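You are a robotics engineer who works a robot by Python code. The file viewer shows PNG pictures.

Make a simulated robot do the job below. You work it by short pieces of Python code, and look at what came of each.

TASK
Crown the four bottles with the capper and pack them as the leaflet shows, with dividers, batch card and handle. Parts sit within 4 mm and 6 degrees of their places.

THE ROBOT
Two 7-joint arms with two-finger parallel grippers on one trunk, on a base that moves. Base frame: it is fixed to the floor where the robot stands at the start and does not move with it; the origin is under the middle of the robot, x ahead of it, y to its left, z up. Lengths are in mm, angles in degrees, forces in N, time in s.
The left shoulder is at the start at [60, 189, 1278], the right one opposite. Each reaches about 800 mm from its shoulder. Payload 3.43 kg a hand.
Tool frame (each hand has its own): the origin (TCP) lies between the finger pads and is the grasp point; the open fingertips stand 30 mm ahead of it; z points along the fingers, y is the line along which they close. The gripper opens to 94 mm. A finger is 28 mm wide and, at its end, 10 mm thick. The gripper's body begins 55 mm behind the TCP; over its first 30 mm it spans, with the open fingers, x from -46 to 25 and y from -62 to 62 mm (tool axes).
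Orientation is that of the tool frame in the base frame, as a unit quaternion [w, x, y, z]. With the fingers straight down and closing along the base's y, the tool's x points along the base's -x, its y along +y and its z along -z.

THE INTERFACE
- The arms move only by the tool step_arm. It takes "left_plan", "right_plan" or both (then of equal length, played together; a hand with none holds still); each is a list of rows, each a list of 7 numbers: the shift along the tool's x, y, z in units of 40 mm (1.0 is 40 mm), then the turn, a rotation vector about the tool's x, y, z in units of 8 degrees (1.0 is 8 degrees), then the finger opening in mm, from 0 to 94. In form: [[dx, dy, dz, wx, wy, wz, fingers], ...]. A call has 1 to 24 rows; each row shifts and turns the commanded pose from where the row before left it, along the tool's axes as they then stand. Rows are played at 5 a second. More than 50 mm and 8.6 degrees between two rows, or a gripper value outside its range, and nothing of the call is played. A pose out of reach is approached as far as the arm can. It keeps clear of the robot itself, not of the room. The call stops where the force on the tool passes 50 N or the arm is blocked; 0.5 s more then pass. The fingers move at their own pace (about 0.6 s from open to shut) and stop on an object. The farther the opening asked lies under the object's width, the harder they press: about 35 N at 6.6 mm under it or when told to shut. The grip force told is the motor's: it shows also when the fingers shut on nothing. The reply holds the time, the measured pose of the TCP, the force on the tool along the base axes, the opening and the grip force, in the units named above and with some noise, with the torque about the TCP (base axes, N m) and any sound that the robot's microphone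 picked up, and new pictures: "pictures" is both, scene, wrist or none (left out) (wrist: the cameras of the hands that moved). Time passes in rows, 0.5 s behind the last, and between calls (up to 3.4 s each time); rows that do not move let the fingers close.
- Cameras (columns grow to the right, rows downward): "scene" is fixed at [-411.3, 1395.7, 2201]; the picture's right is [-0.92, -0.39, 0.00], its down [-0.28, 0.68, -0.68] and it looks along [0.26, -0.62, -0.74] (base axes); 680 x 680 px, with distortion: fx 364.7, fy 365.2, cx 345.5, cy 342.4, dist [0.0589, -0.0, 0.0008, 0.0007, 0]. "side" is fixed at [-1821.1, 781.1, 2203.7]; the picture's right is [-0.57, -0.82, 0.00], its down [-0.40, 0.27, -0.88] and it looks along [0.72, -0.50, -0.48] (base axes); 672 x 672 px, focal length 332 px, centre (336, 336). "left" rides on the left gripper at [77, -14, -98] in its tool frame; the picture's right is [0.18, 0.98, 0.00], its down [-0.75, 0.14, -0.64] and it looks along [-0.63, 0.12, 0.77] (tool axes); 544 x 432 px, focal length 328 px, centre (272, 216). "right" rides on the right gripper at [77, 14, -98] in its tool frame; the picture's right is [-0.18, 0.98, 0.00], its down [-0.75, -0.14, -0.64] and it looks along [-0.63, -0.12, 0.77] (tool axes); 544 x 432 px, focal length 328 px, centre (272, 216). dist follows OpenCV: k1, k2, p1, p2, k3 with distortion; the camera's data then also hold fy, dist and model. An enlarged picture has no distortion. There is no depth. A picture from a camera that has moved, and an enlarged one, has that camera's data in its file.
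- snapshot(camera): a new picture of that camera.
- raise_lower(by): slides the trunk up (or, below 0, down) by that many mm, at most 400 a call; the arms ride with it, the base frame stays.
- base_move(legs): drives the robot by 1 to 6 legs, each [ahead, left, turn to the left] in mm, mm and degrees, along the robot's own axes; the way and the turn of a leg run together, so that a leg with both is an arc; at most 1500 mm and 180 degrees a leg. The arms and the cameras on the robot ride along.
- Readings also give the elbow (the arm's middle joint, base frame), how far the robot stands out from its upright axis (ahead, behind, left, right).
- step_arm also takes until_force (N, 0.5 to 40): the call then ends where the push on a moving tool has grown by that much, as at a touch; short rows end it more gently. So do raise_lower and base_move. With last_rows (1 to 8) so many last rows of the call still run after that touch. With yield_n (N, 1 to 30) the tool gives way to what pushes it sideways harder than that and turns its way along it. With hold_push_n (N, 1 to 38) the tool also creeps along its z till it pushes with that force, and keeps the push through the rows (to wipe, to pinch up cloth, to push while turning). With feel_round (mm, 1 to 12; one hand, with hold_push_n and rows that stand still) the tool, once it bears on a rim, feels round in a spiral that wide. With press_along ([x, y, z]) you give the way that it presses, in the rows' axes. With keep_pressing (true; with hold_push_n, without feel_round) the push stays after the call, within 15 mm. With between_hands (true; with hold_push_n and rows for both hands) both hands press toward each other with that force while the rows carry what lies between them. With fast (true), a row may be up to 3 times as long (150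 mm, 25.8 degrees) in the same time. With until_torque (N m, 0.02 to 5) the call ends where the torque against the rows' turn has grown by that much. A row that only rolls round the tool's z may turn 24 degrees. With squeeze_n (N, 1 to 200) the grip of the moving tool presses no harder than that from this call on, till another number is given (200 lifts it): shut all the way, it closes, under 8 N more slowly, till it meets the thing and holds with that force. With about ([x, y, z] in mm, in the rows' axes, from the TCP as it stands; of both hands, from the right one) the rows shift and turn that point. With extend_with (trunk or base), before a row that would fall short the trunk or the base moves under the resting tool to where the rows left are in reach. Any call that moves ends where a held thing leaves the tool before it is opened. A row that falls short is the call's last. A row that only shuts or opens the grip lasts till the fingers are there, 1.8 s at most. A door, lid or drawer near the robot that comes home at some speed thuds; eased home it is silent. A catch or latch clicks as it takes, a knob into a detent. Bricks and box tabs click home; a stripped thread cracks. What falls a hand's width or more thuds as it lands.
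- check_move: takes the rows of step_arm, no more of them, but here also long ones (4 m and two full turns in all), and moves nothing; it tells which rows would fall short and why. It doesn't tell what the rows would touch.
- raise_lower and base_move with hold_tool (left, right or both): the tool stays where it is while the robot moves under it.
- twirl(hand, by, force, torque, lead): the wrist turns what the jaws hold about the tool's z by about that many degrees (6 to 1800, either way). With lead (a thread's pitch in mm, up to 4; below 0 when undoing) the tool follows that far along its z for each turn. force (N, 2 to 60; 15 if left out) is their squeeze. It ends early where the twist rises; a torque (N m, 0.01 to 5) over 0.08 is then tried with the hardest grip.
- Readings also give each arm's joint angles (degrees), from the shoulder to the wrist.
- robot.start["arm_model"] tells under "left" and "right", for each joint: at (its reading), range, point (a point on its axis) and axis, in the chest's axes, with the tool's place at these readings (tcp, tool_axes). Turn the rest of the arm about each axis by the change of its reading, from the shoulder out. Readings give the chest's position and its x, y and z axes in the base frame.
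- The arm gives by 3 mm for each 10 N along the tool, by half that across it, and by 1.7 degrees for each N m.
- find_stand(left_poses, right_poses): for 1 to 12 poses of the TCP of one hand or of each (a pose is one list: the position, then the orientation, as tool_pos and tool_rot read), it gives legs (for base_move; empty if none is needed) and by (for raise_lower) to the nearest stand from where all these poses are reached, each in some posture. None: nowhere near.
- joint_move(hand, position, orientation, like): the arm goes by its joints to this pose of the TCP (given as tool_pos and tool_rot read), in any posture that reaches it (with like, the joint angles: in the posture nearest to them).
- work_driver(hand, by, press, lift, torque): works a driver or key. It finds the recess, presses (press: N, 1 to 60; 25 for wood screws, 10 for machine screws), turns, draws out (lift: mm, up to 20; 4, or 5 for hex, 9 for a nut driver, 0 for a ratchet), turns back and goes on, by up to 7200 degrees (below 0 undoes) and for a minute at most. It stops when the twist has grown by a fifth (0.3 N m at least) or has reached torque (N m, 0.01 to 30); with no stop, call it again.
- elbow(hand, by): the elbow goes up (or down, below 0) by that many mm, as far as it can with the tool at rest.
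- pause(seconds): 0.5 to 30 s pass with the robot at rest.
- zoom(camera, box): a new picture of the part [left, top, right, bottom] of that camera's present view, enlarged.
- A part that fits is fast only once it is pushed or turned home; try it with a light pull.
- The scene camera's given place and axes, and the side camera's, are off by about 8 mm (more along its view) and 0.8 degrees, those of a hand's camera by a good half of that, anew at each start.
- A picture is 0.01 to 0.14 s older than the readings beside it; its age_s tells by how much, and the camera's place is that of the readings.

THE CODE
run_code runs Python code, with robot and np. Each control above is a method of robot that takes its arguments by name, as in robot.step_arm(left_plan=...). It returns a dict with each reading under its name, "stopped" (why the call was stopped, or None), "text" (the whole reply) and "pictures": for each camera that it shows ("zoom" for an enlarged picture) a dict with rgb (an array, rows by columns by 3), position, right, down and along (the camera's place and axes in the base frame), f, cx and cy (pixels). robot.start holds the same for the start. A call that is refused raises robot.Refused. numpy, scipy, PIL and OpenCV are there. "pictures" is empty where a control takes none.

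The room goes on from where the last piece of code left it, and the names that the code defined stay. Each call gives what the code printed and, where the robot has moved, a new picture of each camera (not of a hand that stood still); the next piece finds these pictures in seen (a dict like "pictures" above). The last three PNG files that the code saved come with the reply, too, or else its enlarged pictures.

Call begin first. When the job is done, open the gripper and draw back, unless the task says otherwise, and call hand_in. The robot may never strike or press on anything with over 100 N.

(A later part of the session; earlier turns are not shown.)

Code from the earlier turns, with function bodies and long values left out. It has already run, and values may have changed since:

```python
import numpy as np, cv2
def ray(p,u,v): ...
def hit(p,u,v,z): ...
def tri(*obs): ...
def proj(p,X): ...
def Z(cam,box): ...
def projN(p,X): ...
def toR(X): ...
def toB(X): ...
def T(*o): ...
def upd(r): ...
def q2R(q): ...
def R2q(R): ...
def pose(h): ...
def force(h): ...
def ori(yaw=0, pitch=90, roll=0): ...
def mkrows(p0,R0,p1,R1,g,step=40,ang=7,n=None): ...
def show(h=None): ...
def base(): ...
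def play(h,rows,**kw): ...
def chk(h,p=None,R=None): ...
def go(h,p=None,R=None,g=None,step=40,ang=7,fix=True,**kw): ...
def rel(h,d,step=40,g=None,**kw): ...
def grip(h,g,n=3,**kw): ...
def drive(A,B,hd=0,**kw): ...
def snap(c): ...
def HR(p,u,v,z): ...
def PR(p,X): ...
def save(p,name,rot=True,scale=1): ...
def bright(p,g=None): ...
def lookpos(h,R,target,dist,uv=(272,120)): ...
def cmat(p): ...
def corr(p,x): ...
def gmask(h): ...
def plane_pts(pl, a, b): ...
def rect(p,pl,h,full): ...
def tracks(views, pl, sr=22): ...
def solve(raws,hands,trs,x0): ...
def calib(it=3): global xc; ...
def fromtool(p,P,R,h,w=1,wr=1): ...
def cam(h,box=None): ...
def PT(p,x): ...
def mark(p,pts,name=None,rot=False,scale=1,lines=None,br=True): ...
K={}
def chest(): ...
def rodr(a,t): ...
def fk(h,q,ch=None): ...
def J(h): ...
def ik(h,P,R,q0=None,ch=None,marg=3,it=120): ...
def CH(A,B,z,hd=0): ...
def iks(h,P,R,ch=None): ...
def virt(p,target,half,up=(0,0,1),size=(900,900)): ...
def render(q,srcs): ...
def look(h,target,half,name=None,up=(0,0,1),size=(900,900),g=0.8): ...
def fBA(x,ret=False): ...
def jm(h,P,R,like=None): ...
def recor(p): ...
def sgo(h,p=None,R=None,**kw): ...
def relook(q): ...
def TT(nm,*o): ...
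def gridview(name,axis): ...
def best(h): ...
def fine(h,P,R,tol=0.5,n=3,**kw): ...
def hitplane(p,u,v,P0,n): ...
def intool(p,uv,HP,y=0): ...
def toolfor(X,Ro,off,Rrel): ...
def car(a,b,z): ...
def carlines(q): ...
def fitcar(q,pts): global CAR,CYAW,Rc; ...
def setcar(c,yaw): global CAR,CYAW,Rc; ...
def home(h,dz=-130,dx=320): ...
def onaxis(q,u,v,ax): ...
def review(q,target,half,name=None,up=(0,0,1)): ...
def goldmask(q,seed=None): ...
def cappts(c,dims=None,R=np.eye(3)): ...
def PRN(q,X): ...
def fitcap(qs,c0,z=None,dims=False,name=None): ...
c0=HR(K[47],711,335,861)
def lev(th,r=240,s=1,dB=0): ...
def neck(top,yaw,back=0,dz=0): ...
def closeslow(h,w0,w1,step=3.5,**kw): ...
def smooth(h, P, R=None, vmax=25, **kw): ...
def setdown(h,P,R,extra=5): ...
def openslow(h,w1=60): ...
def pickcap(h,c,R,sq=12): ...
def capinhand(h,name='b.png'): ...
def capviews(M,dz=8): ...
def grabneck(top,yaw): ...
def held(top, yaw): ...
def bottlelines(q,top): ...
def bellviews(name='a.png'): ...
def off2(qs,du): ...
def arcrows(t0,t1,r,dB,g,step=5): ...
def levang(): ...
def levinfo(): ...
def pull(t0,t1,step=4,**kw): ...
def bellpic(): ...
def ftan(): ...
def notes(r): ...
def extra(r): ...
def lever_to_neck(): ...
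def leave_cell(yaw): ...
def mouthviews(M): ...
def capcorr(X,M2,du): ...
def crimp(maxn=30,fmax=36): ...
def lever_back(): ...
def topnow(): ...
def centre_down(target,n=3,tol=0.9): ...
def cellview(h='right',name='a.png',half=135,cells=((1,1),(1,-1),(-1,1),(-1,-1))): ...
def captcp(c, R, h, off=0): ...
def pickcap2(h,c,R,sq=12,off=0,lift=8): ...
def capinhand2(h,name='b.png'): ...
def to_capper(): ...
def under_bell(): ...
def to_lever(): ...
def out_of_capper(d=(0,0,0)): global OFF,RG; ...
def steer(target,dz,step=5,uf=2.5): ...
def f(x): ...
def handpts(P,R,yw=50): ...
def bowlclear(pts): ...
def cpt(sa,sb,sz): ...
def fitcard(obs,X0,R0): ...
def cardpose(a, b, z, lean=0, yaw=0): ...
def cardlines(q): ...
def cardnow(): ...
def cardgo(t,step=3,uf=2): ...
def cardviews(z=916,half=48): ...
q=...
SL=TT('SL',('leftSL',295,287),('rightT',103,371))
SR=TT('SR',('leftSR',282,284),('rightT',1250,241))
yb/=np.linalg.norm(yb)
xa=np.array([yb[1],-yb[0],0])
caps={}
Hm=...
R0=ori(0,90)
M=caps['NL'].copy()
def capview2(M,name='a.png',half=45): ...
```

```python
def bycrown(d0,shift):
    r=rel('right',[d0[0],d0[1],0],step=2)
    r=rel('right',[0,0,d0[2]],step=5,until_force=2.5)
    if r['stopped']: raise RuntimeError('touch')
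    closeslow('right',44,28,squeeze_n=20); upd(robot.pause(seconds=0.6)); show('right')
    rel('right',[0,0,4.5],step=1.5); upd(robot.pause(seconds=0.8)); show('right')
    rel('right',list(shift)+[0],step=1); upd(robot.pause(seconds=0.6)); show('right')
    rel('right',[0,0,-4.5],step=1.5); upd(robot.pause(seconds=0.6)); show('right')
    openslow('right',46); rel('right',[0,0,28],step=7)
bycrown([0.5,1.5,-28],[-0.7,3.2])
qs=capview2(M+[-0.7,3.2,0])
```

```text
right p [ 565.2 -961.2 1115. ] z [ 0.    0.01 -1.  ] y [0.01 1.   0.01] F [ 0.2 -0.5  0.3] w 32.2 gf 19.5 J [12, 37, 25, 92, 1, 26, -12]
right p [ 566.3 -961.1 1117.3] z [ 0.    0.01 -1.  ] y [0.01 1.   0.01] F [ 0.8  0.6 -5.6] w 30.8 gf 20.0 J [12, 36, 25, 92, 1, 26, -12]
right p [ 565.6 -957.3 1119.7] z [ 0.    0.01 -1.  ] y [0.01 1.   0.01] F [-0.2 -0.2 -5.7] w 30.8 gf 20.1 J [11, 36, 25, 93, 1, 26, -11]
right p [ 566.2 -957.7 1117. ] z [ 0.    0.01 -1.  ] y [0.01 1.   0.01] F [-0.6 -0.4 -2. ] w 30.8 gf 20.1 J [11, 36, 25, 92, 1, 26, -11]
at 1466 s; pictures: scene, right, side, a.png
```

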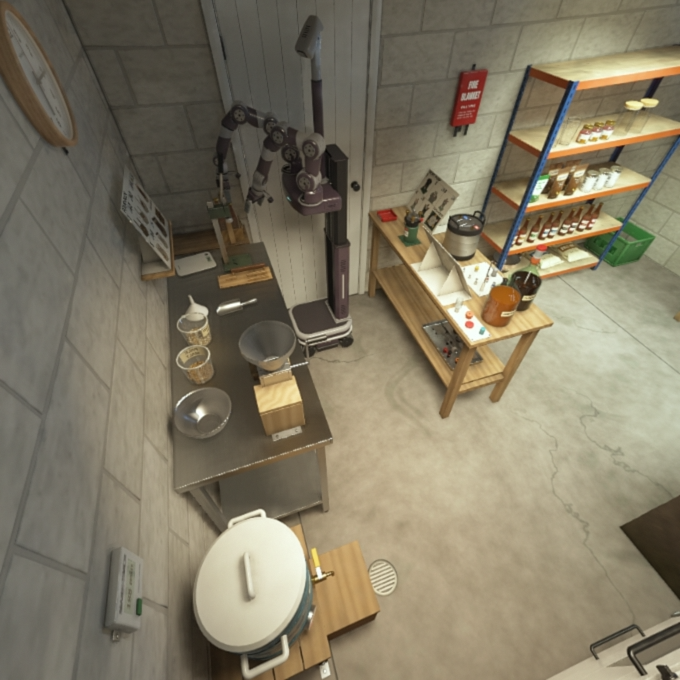

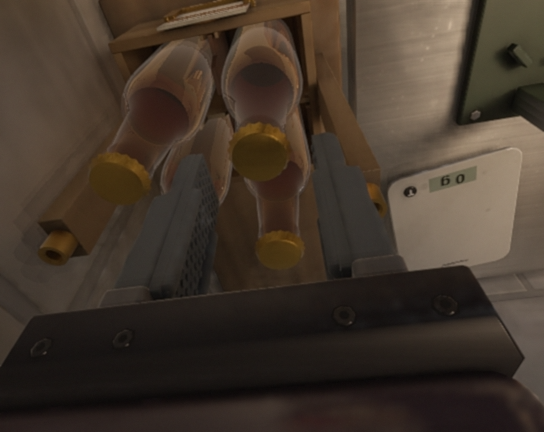

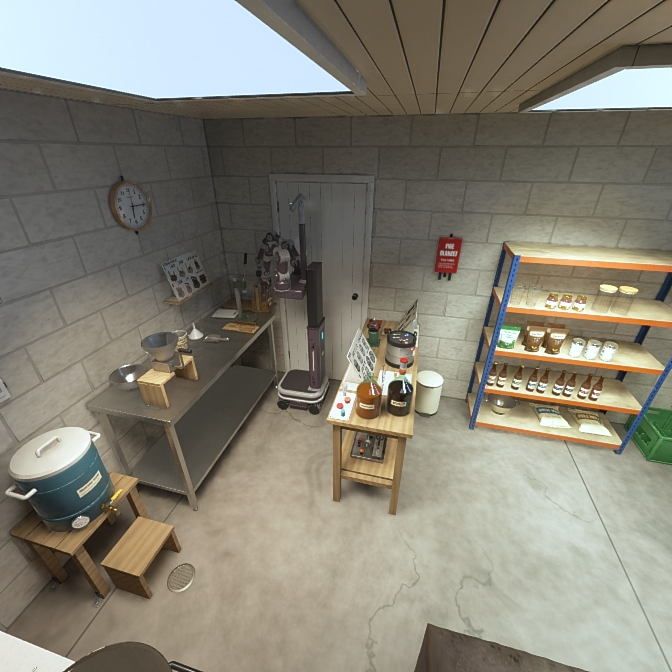

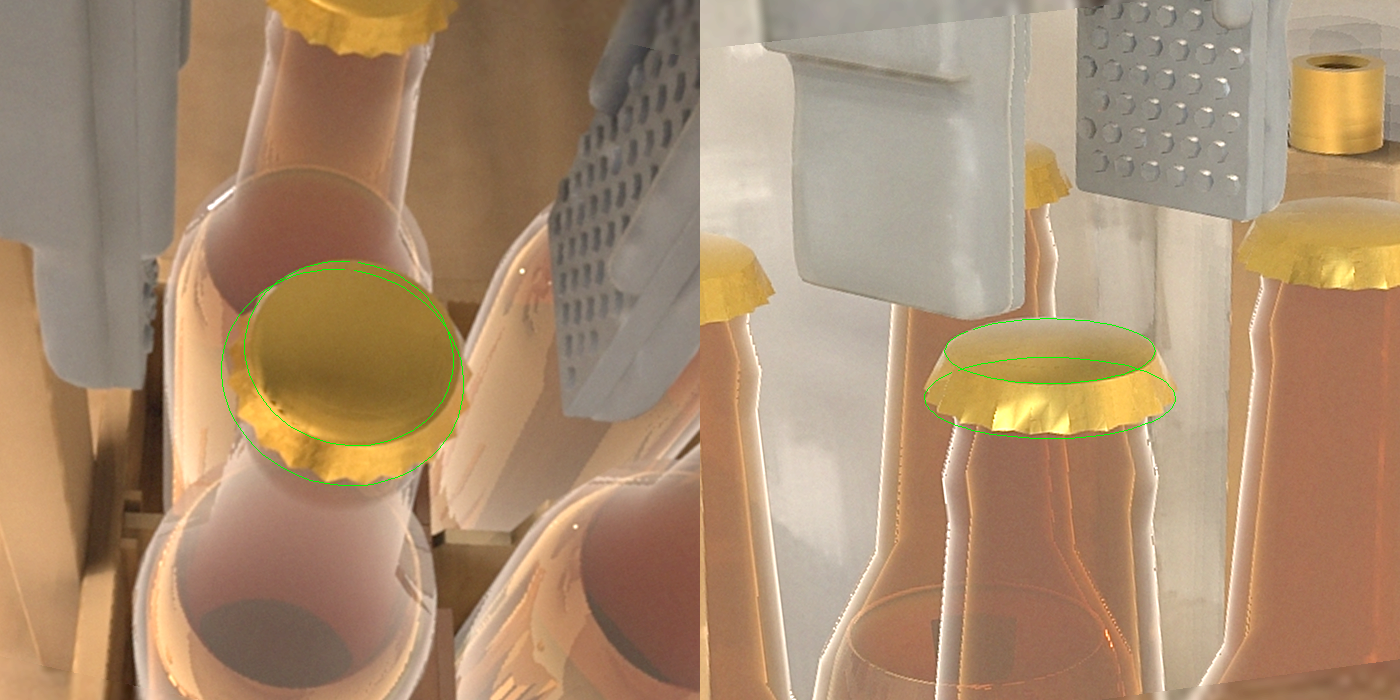

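```python
sgo('right',[615,-985,1195],ori(0,90),fix=False,g=94,step=25); show('right')
def topviews():
    K['rightT']=look('right',car(0,0,1100),112,size=(1400,800),up=(1,0,0)); K['leftT']=look('left',car(0,0,1100),80,size=(1400,800))
    for h,nm in (('leftT','a.png'),('rightT','b.png')):
        q=K[h]; L=[]
        for a in (1,-1):
            for b in (1,-1):
                X=c0+xa*35*a+yb*38.2*b; X[2]=1092.5
                P_=PRN(q,cappts(X)); L+=[P_[72:]]
        mark(q,[PR(q,SL),PR(q,SR)],nm,lines=L,br=False)
c0=(SL+SR)/2
topviews()
```

```text
right p [ 613.5 -985.7 1193.4] z [-0.    0.01 -1.  ] y [0.   1.   0.01] F [-0.1 -0.9 -0.9] w 93.9 gf 0.0 J [13, 36, 17, 84, 0, 43, -13]
at 1467 s; pictures: scene, right, side, a.png, b.png
```

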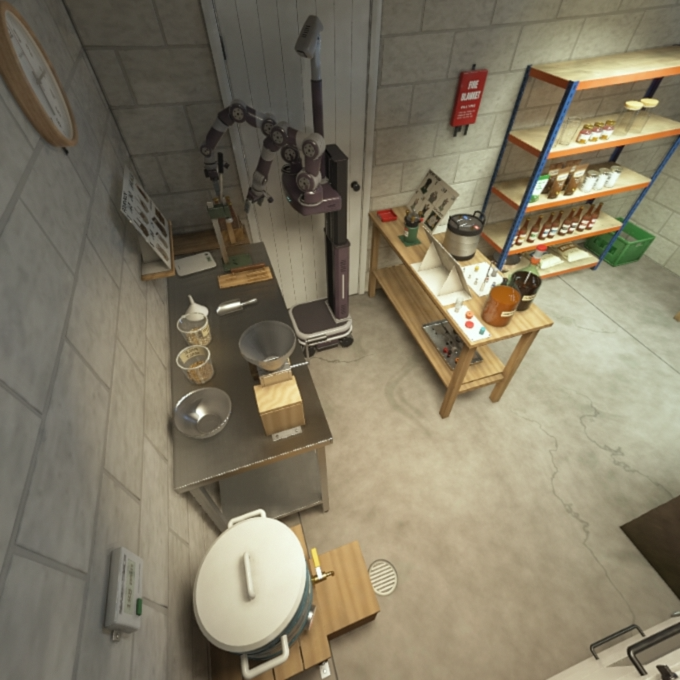

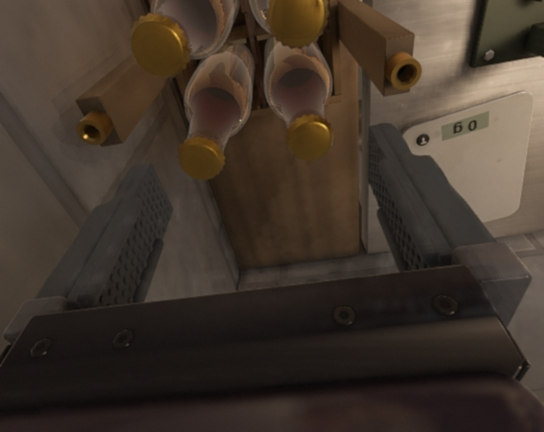

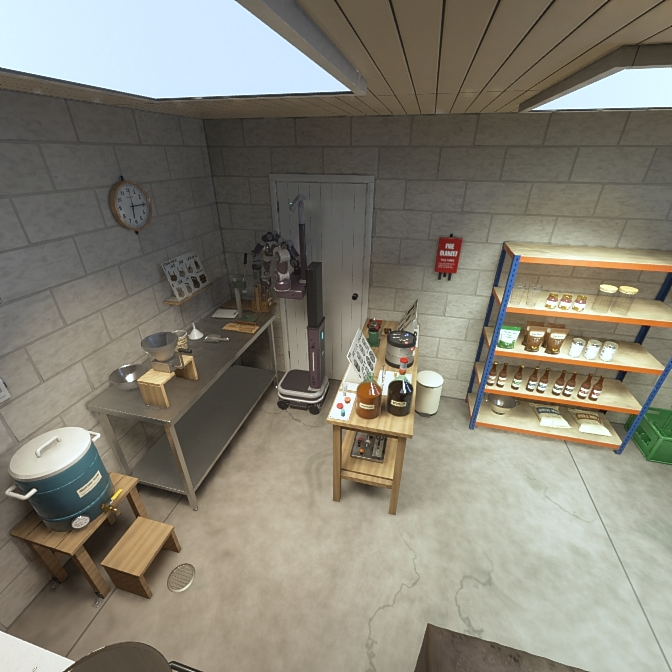

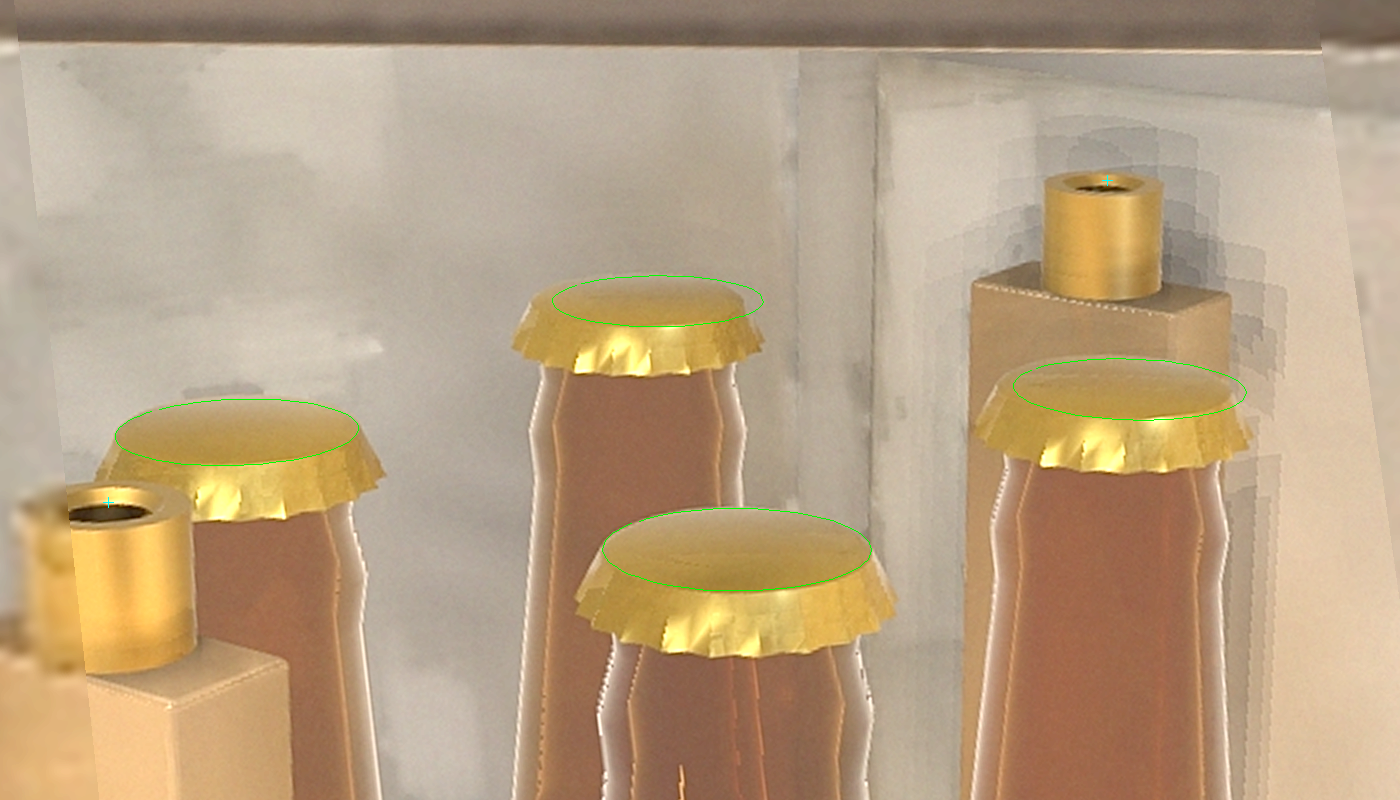

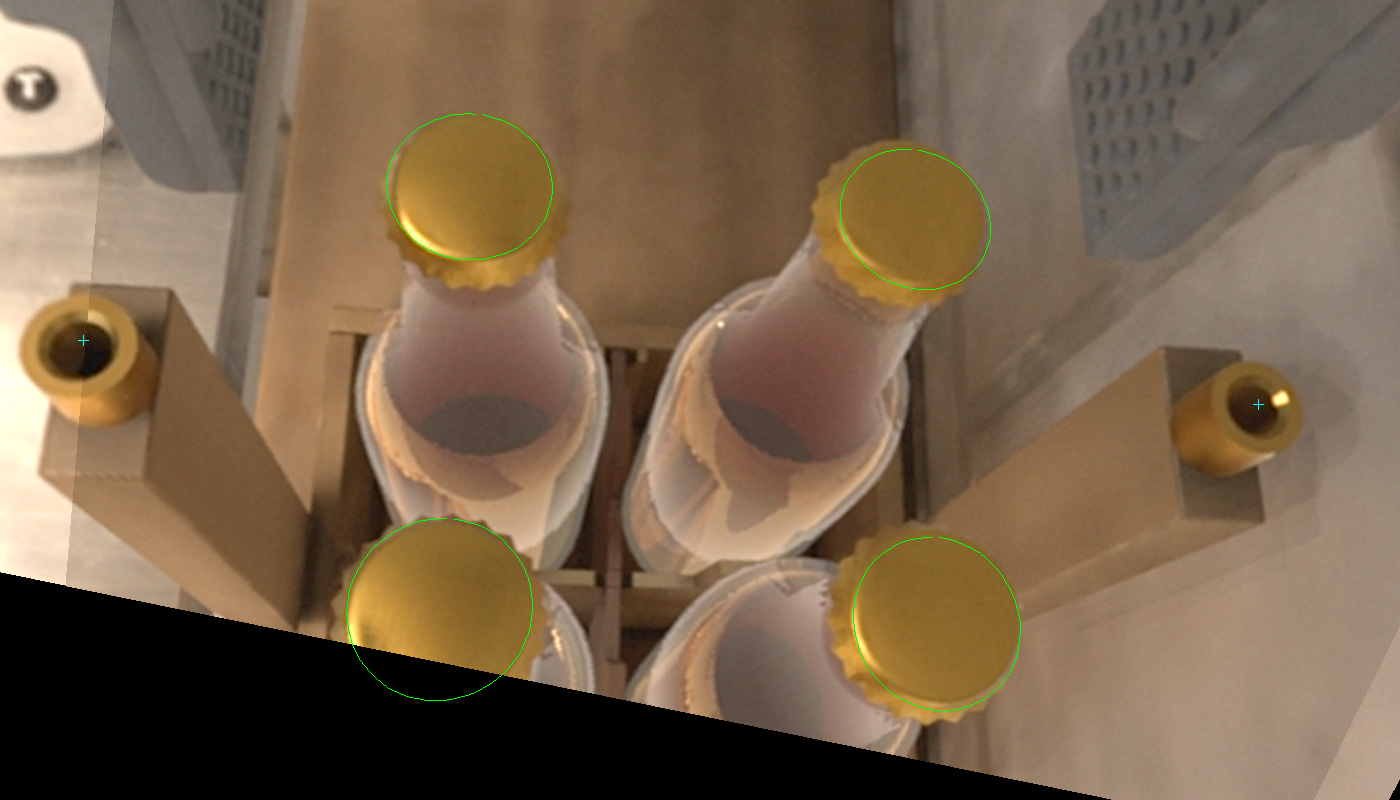

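```python
SL2=TT('SL',('leftT',107,504),('rightT',80,345)); SR2=TT('SR',('leftT',1103,184),('rightT',1256,405))
SL=(SL+SL2)/2; SR=(SR+SR2)/2; print(SL,SR,np.linalg.norm(SL-SR))
sgo('left',[430,-580,1200],ori(-35,75),fix=False); home('left')
sgo('right',[430,-890,1240],ori(0,90),fix=False); grip('right',60,1,squeeze_n=200)
drive(0,-700,0); drive(0,-370,0); drive(60,-370,0)
sgo('right',[530,-559,1040],ori(0,90),fix=False); sgo('left',[500,-330,1080],ori(-65,66),fix=False); show()
HC=np.array([558.5,-559,895])
K['g1']=look('right',HC,115,'a.png',up=(1,0,0),size=(700,1200))
K['g2']=look('left',HC,115,'b.png',size=(1400,700))
```

```text
SL [ 600.6 -906.  1109.9] [0.2 0.2]
SR [  600.3 -1087.1  1109.8] [0.3 0.3]
[ 600.85 -906.31 1109.85] [  600.21 -1087.27  1109.98] 180.95829700110932
base [  -7.41 -703.01] -0.5 chest z 1376.9 trunk [-949.0, 41.0] t 1474.8
base [   1.35 -366.15] -0.20000000000000284 chest z 1376.9 trunk [-949.0, 41.0] t 1476.9
base [  57.38 -369.37] 0.20000000000000284 chest z 1377.0 trunk [-949.0, 41.0] t 1478.5
left p [ 501.5 -331.2 1078.6] z [ 0.17 -0.37 -0.91] y [0.91 0.42 0.  ] F [-1.3  0.5  0.9] w 93.8 gf 0.1 J [-13, 26, 48, 87, 78, 19, -128]
right p [ 530.  -558.7 1041.4] z [ 0.01  0.   -1.  ] y [-0.  1.  0.] F [-0.2  0.6  0.1] w 60.3 gf 0.0 J [0, 49, 20, 91, 0, 20, 0]
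at 1483 s; pictures: scene, right, left, side, a.png, b.png
```

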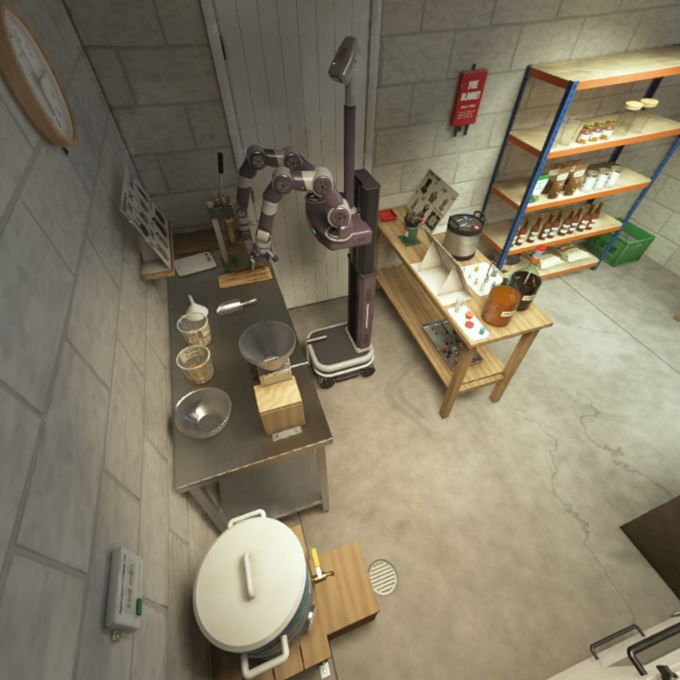

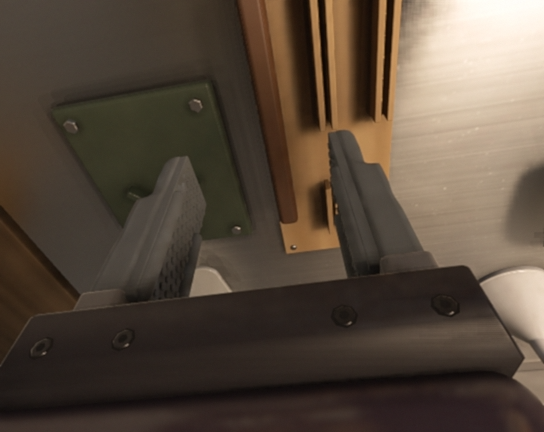

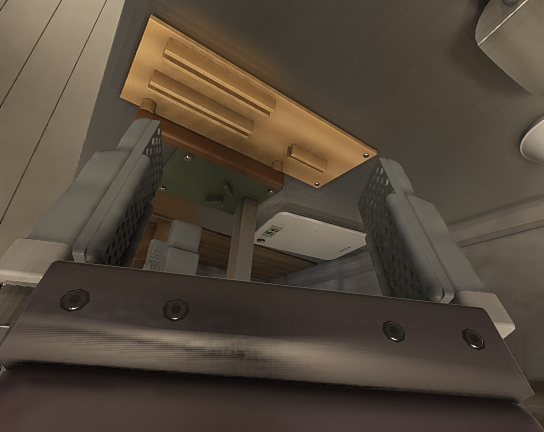

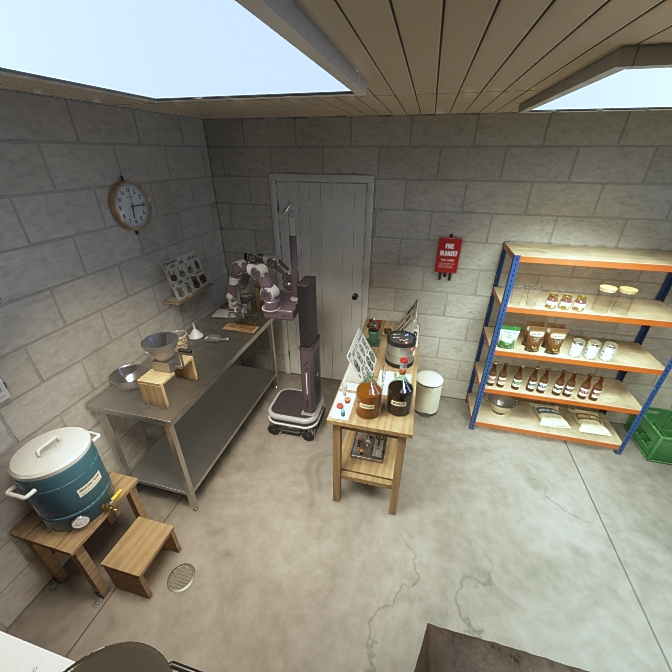

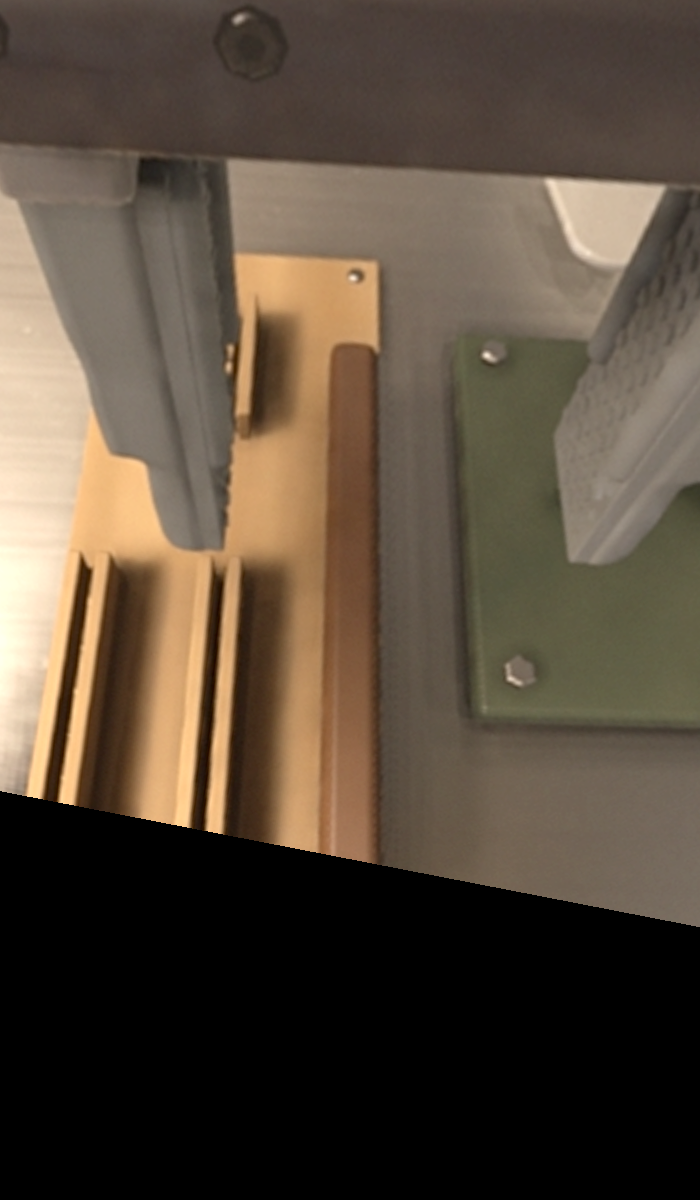

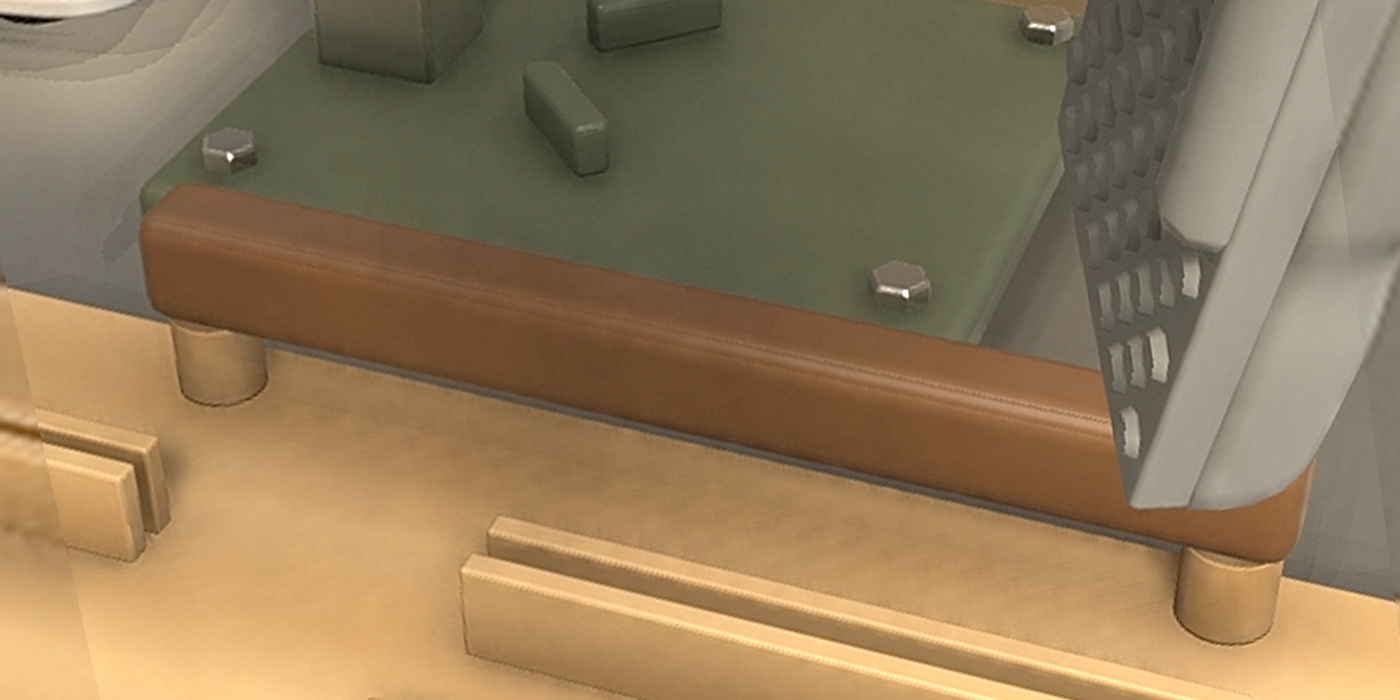

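```python
f1=HR(K['g2'],224,385,865.3); f2=HR(K['g2'],1224,619,865.3); print(f1,f2,np.linalg.norm(f1-f2))
e1=HR(K['g1'],353.5,360,898); e2=HR(K['g1'],350,860,898); print(e1,e2)
yaw=np.degrees(np.arctan2((e1-e2)[1],(e1-e2)[0])); print(yaw,np.degrees(np.arctan2((f1-f2)[1],(f1-f2)[0])))
Bm=(e1[1]+e2[1])/2
for uv in [(700,265),(700,420)]: print(hitplane(K['g2'],*uv,np.array([0,Bm+(-7.5 if uv[1]<300 else 7.5),0]),np.array([0,1.,0])))
```

```text
[ 650.14 -558.72  865.3 ] [ 468.26 -557.16  865.3 ] 181.88850281471133
[ 655.  -560.1  898. ] [ 476.35 -558.79  898.  ]
-0.41971698730544765 -0.49085916156273585
[ 561.42 -566.94  906.14]
[ 555.91 -551.94  886.26]
at 1483 s; pictures: none, as the robot has not moved
```

```python
RH=ori(-0.45,90); PH=np.array([559.2,-558.8,911.])
sgo('right',PH+[0,0,45],RH,g=42,step=25); 
sgo('right',PH,RH,step=7,until_force=2.5); fine('right',PH,RH,n=1,tol=1.0); show('right')
closeslow('right',34,12); upd(robot.pause(seconds=0.6)); show('right')
r=rel('right',[0,0,22],step=2.5,until_force=8); show('right')
if not r['stopped']:
    rel('right',[0,0,25],step=8); show('right')
    p,r_=best('right'); c=p+r_@[0,0,24]
    K['g3']=look('left',c,115,'a.png',size=(1400,600))
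```

```text
fine err [-2.1  0.4  0.1] 0.46
right p [ 562.  -558.4  910.6] z [ 0.    0.01 -1.  ] y [0.01 1.   0.01] F [-0.1 -0.  -0.1] w 42.0 gf 0.1 J [0, 75, 17, 67, 1, 20, -1]
right p [ 561.9 -558.2  912.3] z [ 0.    0.01 -1.  ] y [0.01 1.   0.01] F [ 0.3 -0.4  0.9] w 16.7 gf 35.4 J [0, 75, 16, 67, 1, 21, -1]
right p [ 562.2 -559.5  933.6] z [ 0.    0.01 -1.  ] y [0.01 1.   0.01] F [ 0.2  0.2 -0.5] w 16.7 gf 35.1 J [1, 71, 17, 70, 1, 21, -1]
right p [ 560.2 -560.1  958.4] z [ 0.    0.01 -1.  ] y [0.01 1.   0.01] F [-0.5 -0.5 -0.6] w 16.7 gf 34.7 J [1, 66, 18, 74, 1, 22, -1]
at 1495 s; pictures: scene, right, side, a.png
```

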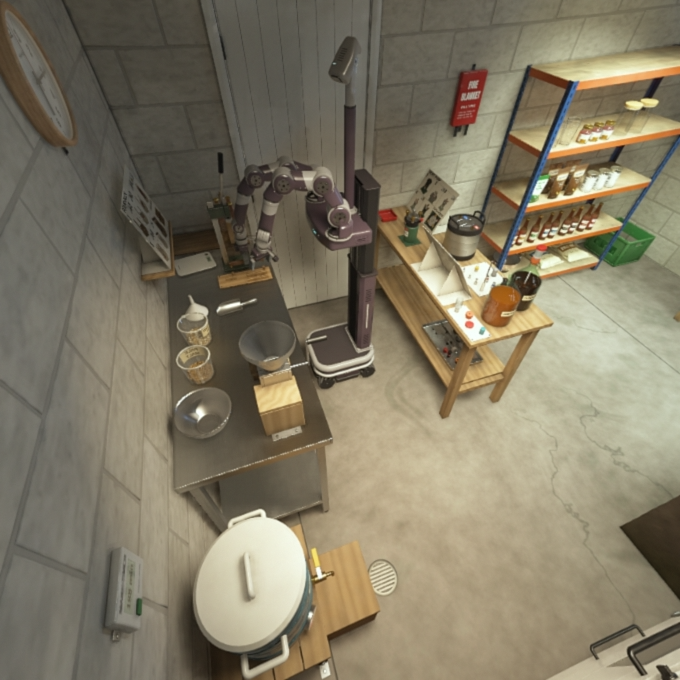

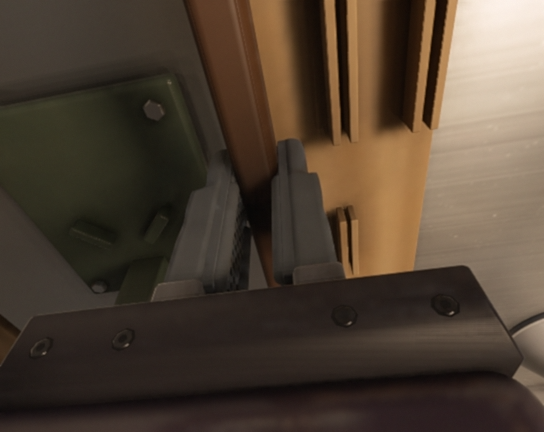

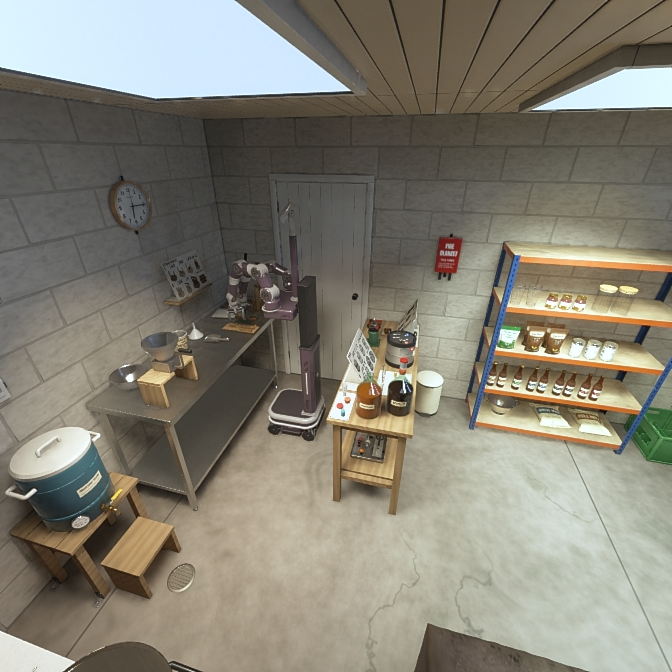

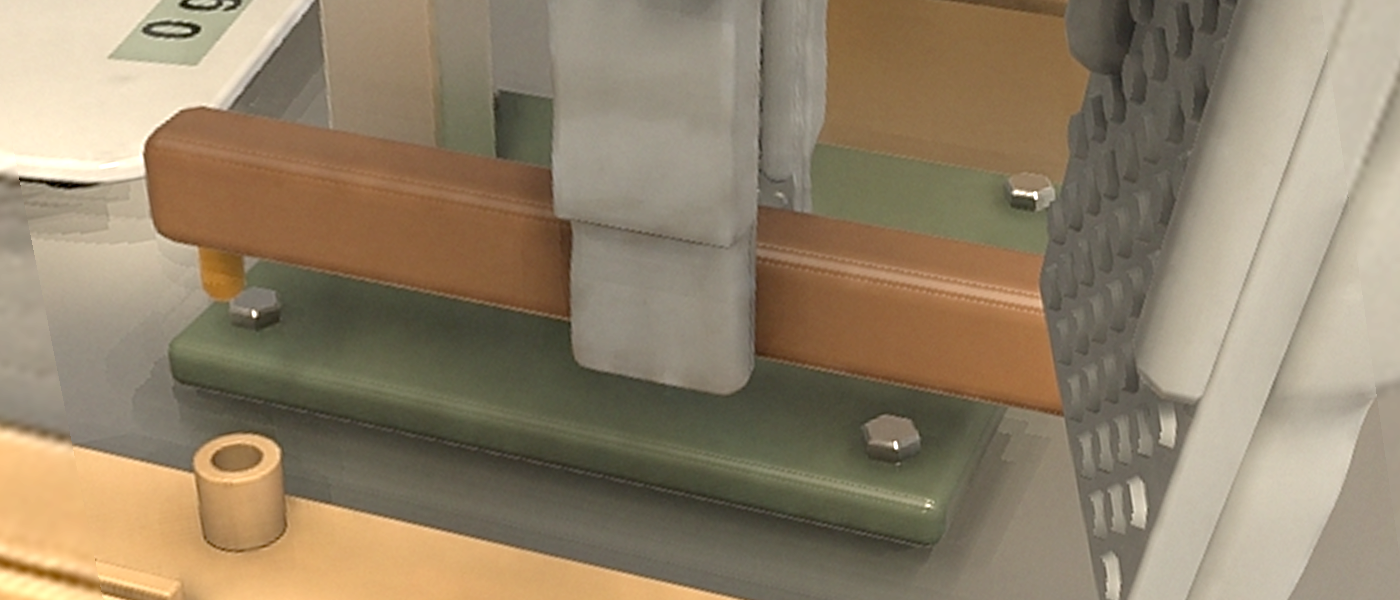

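```python
PINF=intool(K['g3'],(223,301),(p,r_)); print(PINF, intool(K['g3'],(700,349),(p,r_),y=8))
home('left')
smooth('right',[520,-559,1060],RH); smooth('right',[430,-559,1210],RH); smooth('right',[420,-559,1210],ori(-90,90)); show('right')
drive(0,-370,0); drive(0,-700,0); show()
```

```text
[-91.68  -0.    43.05] [ 3.05  8.   28.24]
right p [ 420.1 -557.1 1209.6] z [-0.  0. -1.] y [ 1.    0.01 -0.  ] F [ 0.2  0.2 -0.3] w 16.7 gf 35.3 J [0, 11, 21, 120, 0, 28, 90]
base [  -0.45 -370.99] 0.10000000000000142 chest z 1366.6 trunk [-938.0, 52.0] t 1509.4
base [  -1.09 -702.12] 0.0 chest z 1365.9 trunk [-938.0, 52.0] t 1511.8
left p [ 323.  -512.6 1225.5] z [ 0. -0. -1.] y [ 0.  1. -0.] F [ 0.4 -0.5 -0.5] w 93.8 gf 0.1 J [0, 20, -10, 145, 0, 24, 0]
right p [ 359.  -892.8 1210. ] z [-0.01 -0.   -1.  ] y [ 1.   -0.   -0.01] F [ 0.2 -1.  -0.5] w 16.7 gf 34.8 J [0, 11, 21, 120, 0, 28, 90]
at 1512 s; pictures: scene, right, left, side
```

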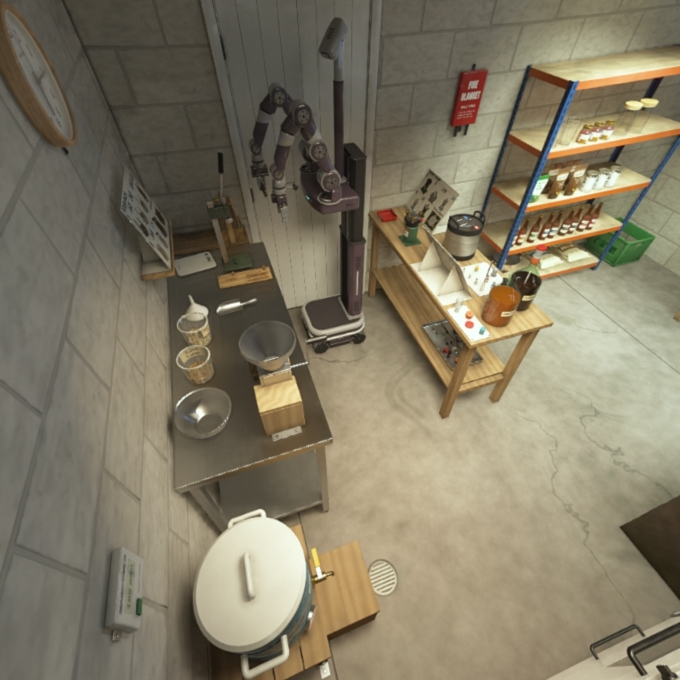

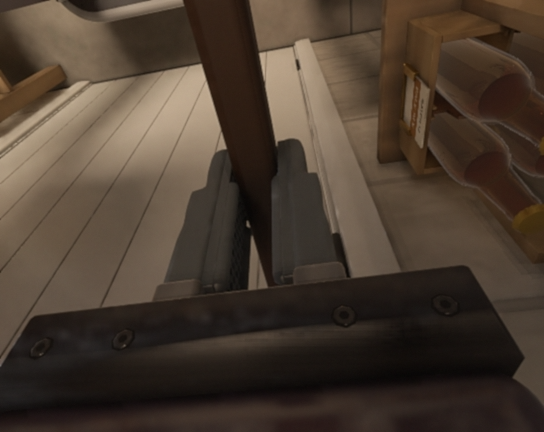

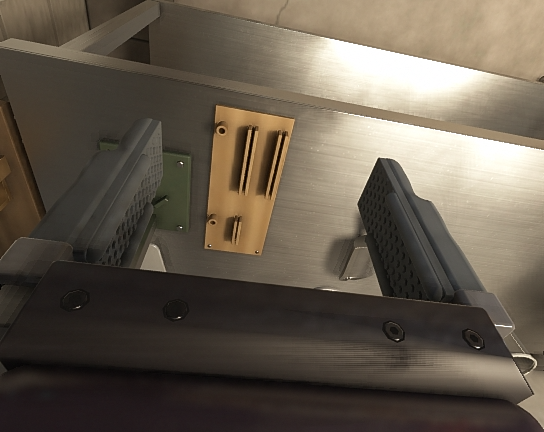

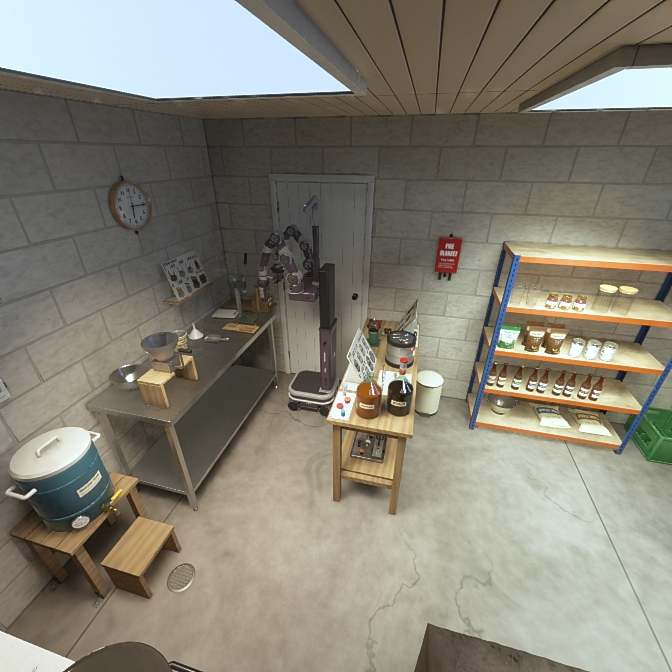

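```python
drive(105,-700,0)
yawS=np.degrees(np.arctan2(-(SL-SR)[0],(SL-SR)[1])); RS=ori(-90+yawS,90); cS=(SL+SR)/2
PS=cS+[0,1.2,42.5]
smooth('right',PS+[0,35,40],RS); 
r=smooth('right',PS+[0,0,11],RS,vmax=8,until_force=3); fine('right',PS+[0,0,10],RS,n=1,tol=0.8,until_force=3); show('right')
sgo('left',[455,-640,1190],ori(-50,68),fix=False); sgo('left',[440,-780,1140],ori(-52,60),fix=False); show('left')
def pinviews(name='a.png',half=24):
    K['pL']=look('left',SL+[0,0,4],half,size=(700,700)); K['pR']=look('left',SR+[0,0,4],half,size=(700,700))
    save(np.hstack([K['pL']['rgb'],K['pR']['rgb']]),name,False)
pinviews()
K['pr']=look('right',cS+[0,-20,10],70,'b.png',size=(900,900))
```

```text
base [ 108.22 -701.77] -0.10000000000000142 chest z 1365.7 trunk [-938.0, 52.0] t 1513.6
fine err [0.3 1.6 0.5] 0.34
right p [ 600.8 -997.1 1161.9] z [ 0.01 -0.   -1.  ] y [ 1.   -0.    0.01] F [ 0.2  0.2 -0.4] w 16.7 gf 35.0 J [14, 39, 15, 88, 0, 37, 76]
left p [ 440.7 -781.  1142.1] z [ 0.31 -0.39 -0.87] y [0.79 0.62 0.  ] F [-0.2  0.2  0.5] w 93.8 gf 0.1 J [-42, -15, 87, 80, 108, 5, -116]
at 1523 s; pictures: scene, right, left, side, a.png, b.png
```

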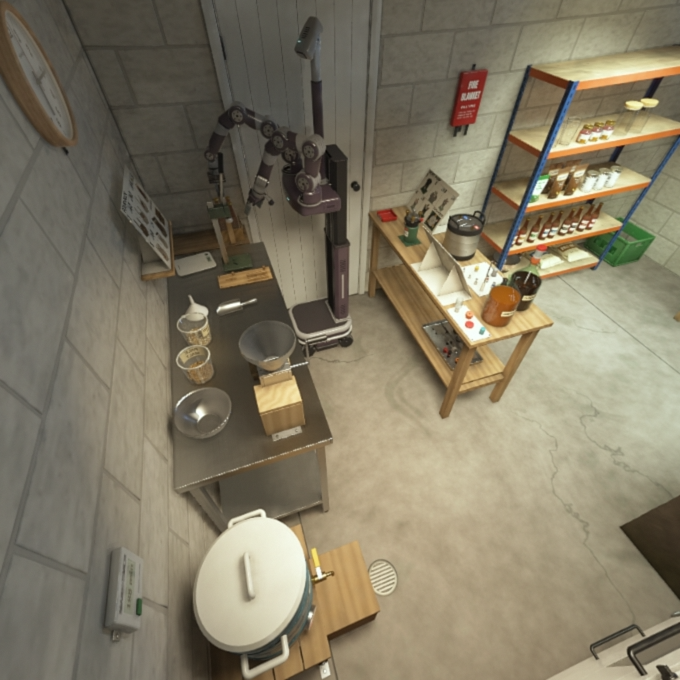

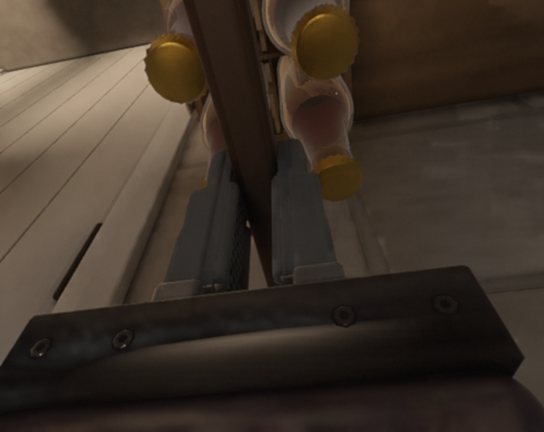

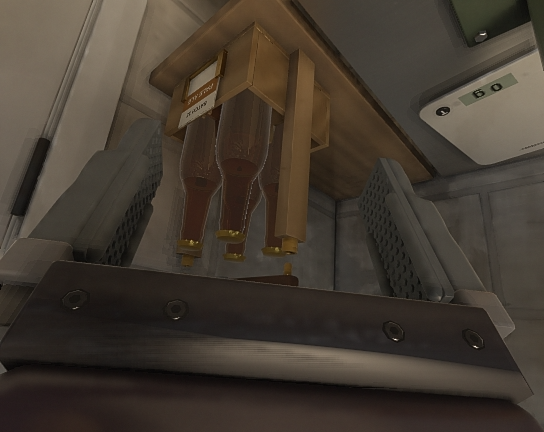

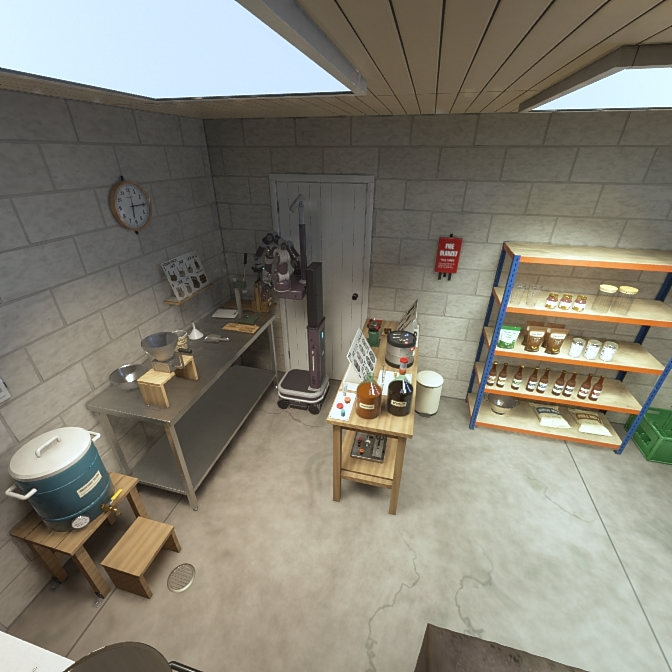

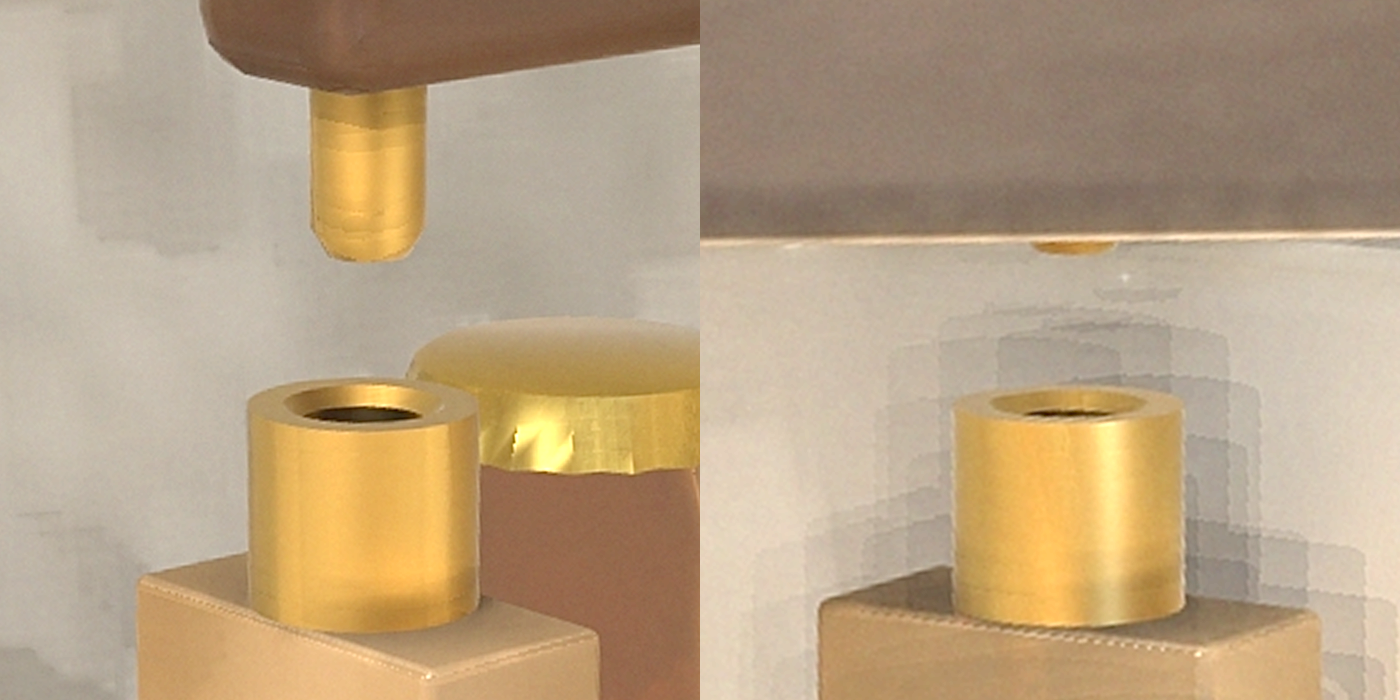

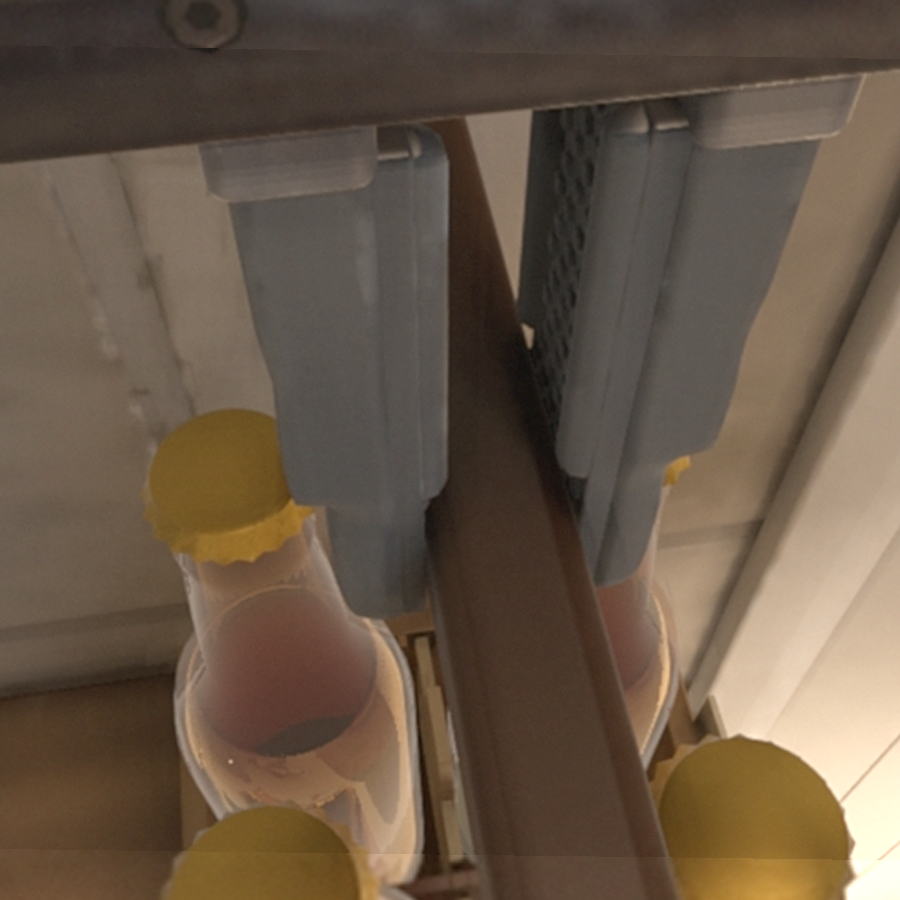

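```python
r=rel('right',[0.1,0.3,-7],step=3.5,until_force=5); show('right'); print(extra(r))
pinviews()
```

```text
right p [ 601.7 -997.2 1156.6] z [ 0. -0. -1.] y [ 1. -0.  0.] F [-0.3  0.8  0.1] w 16.7 gf 34.6 J [14, 41, 14, 88, 0, 37, 77]
[]
at 1524 s; pictures: scene, right, side, a.png
```

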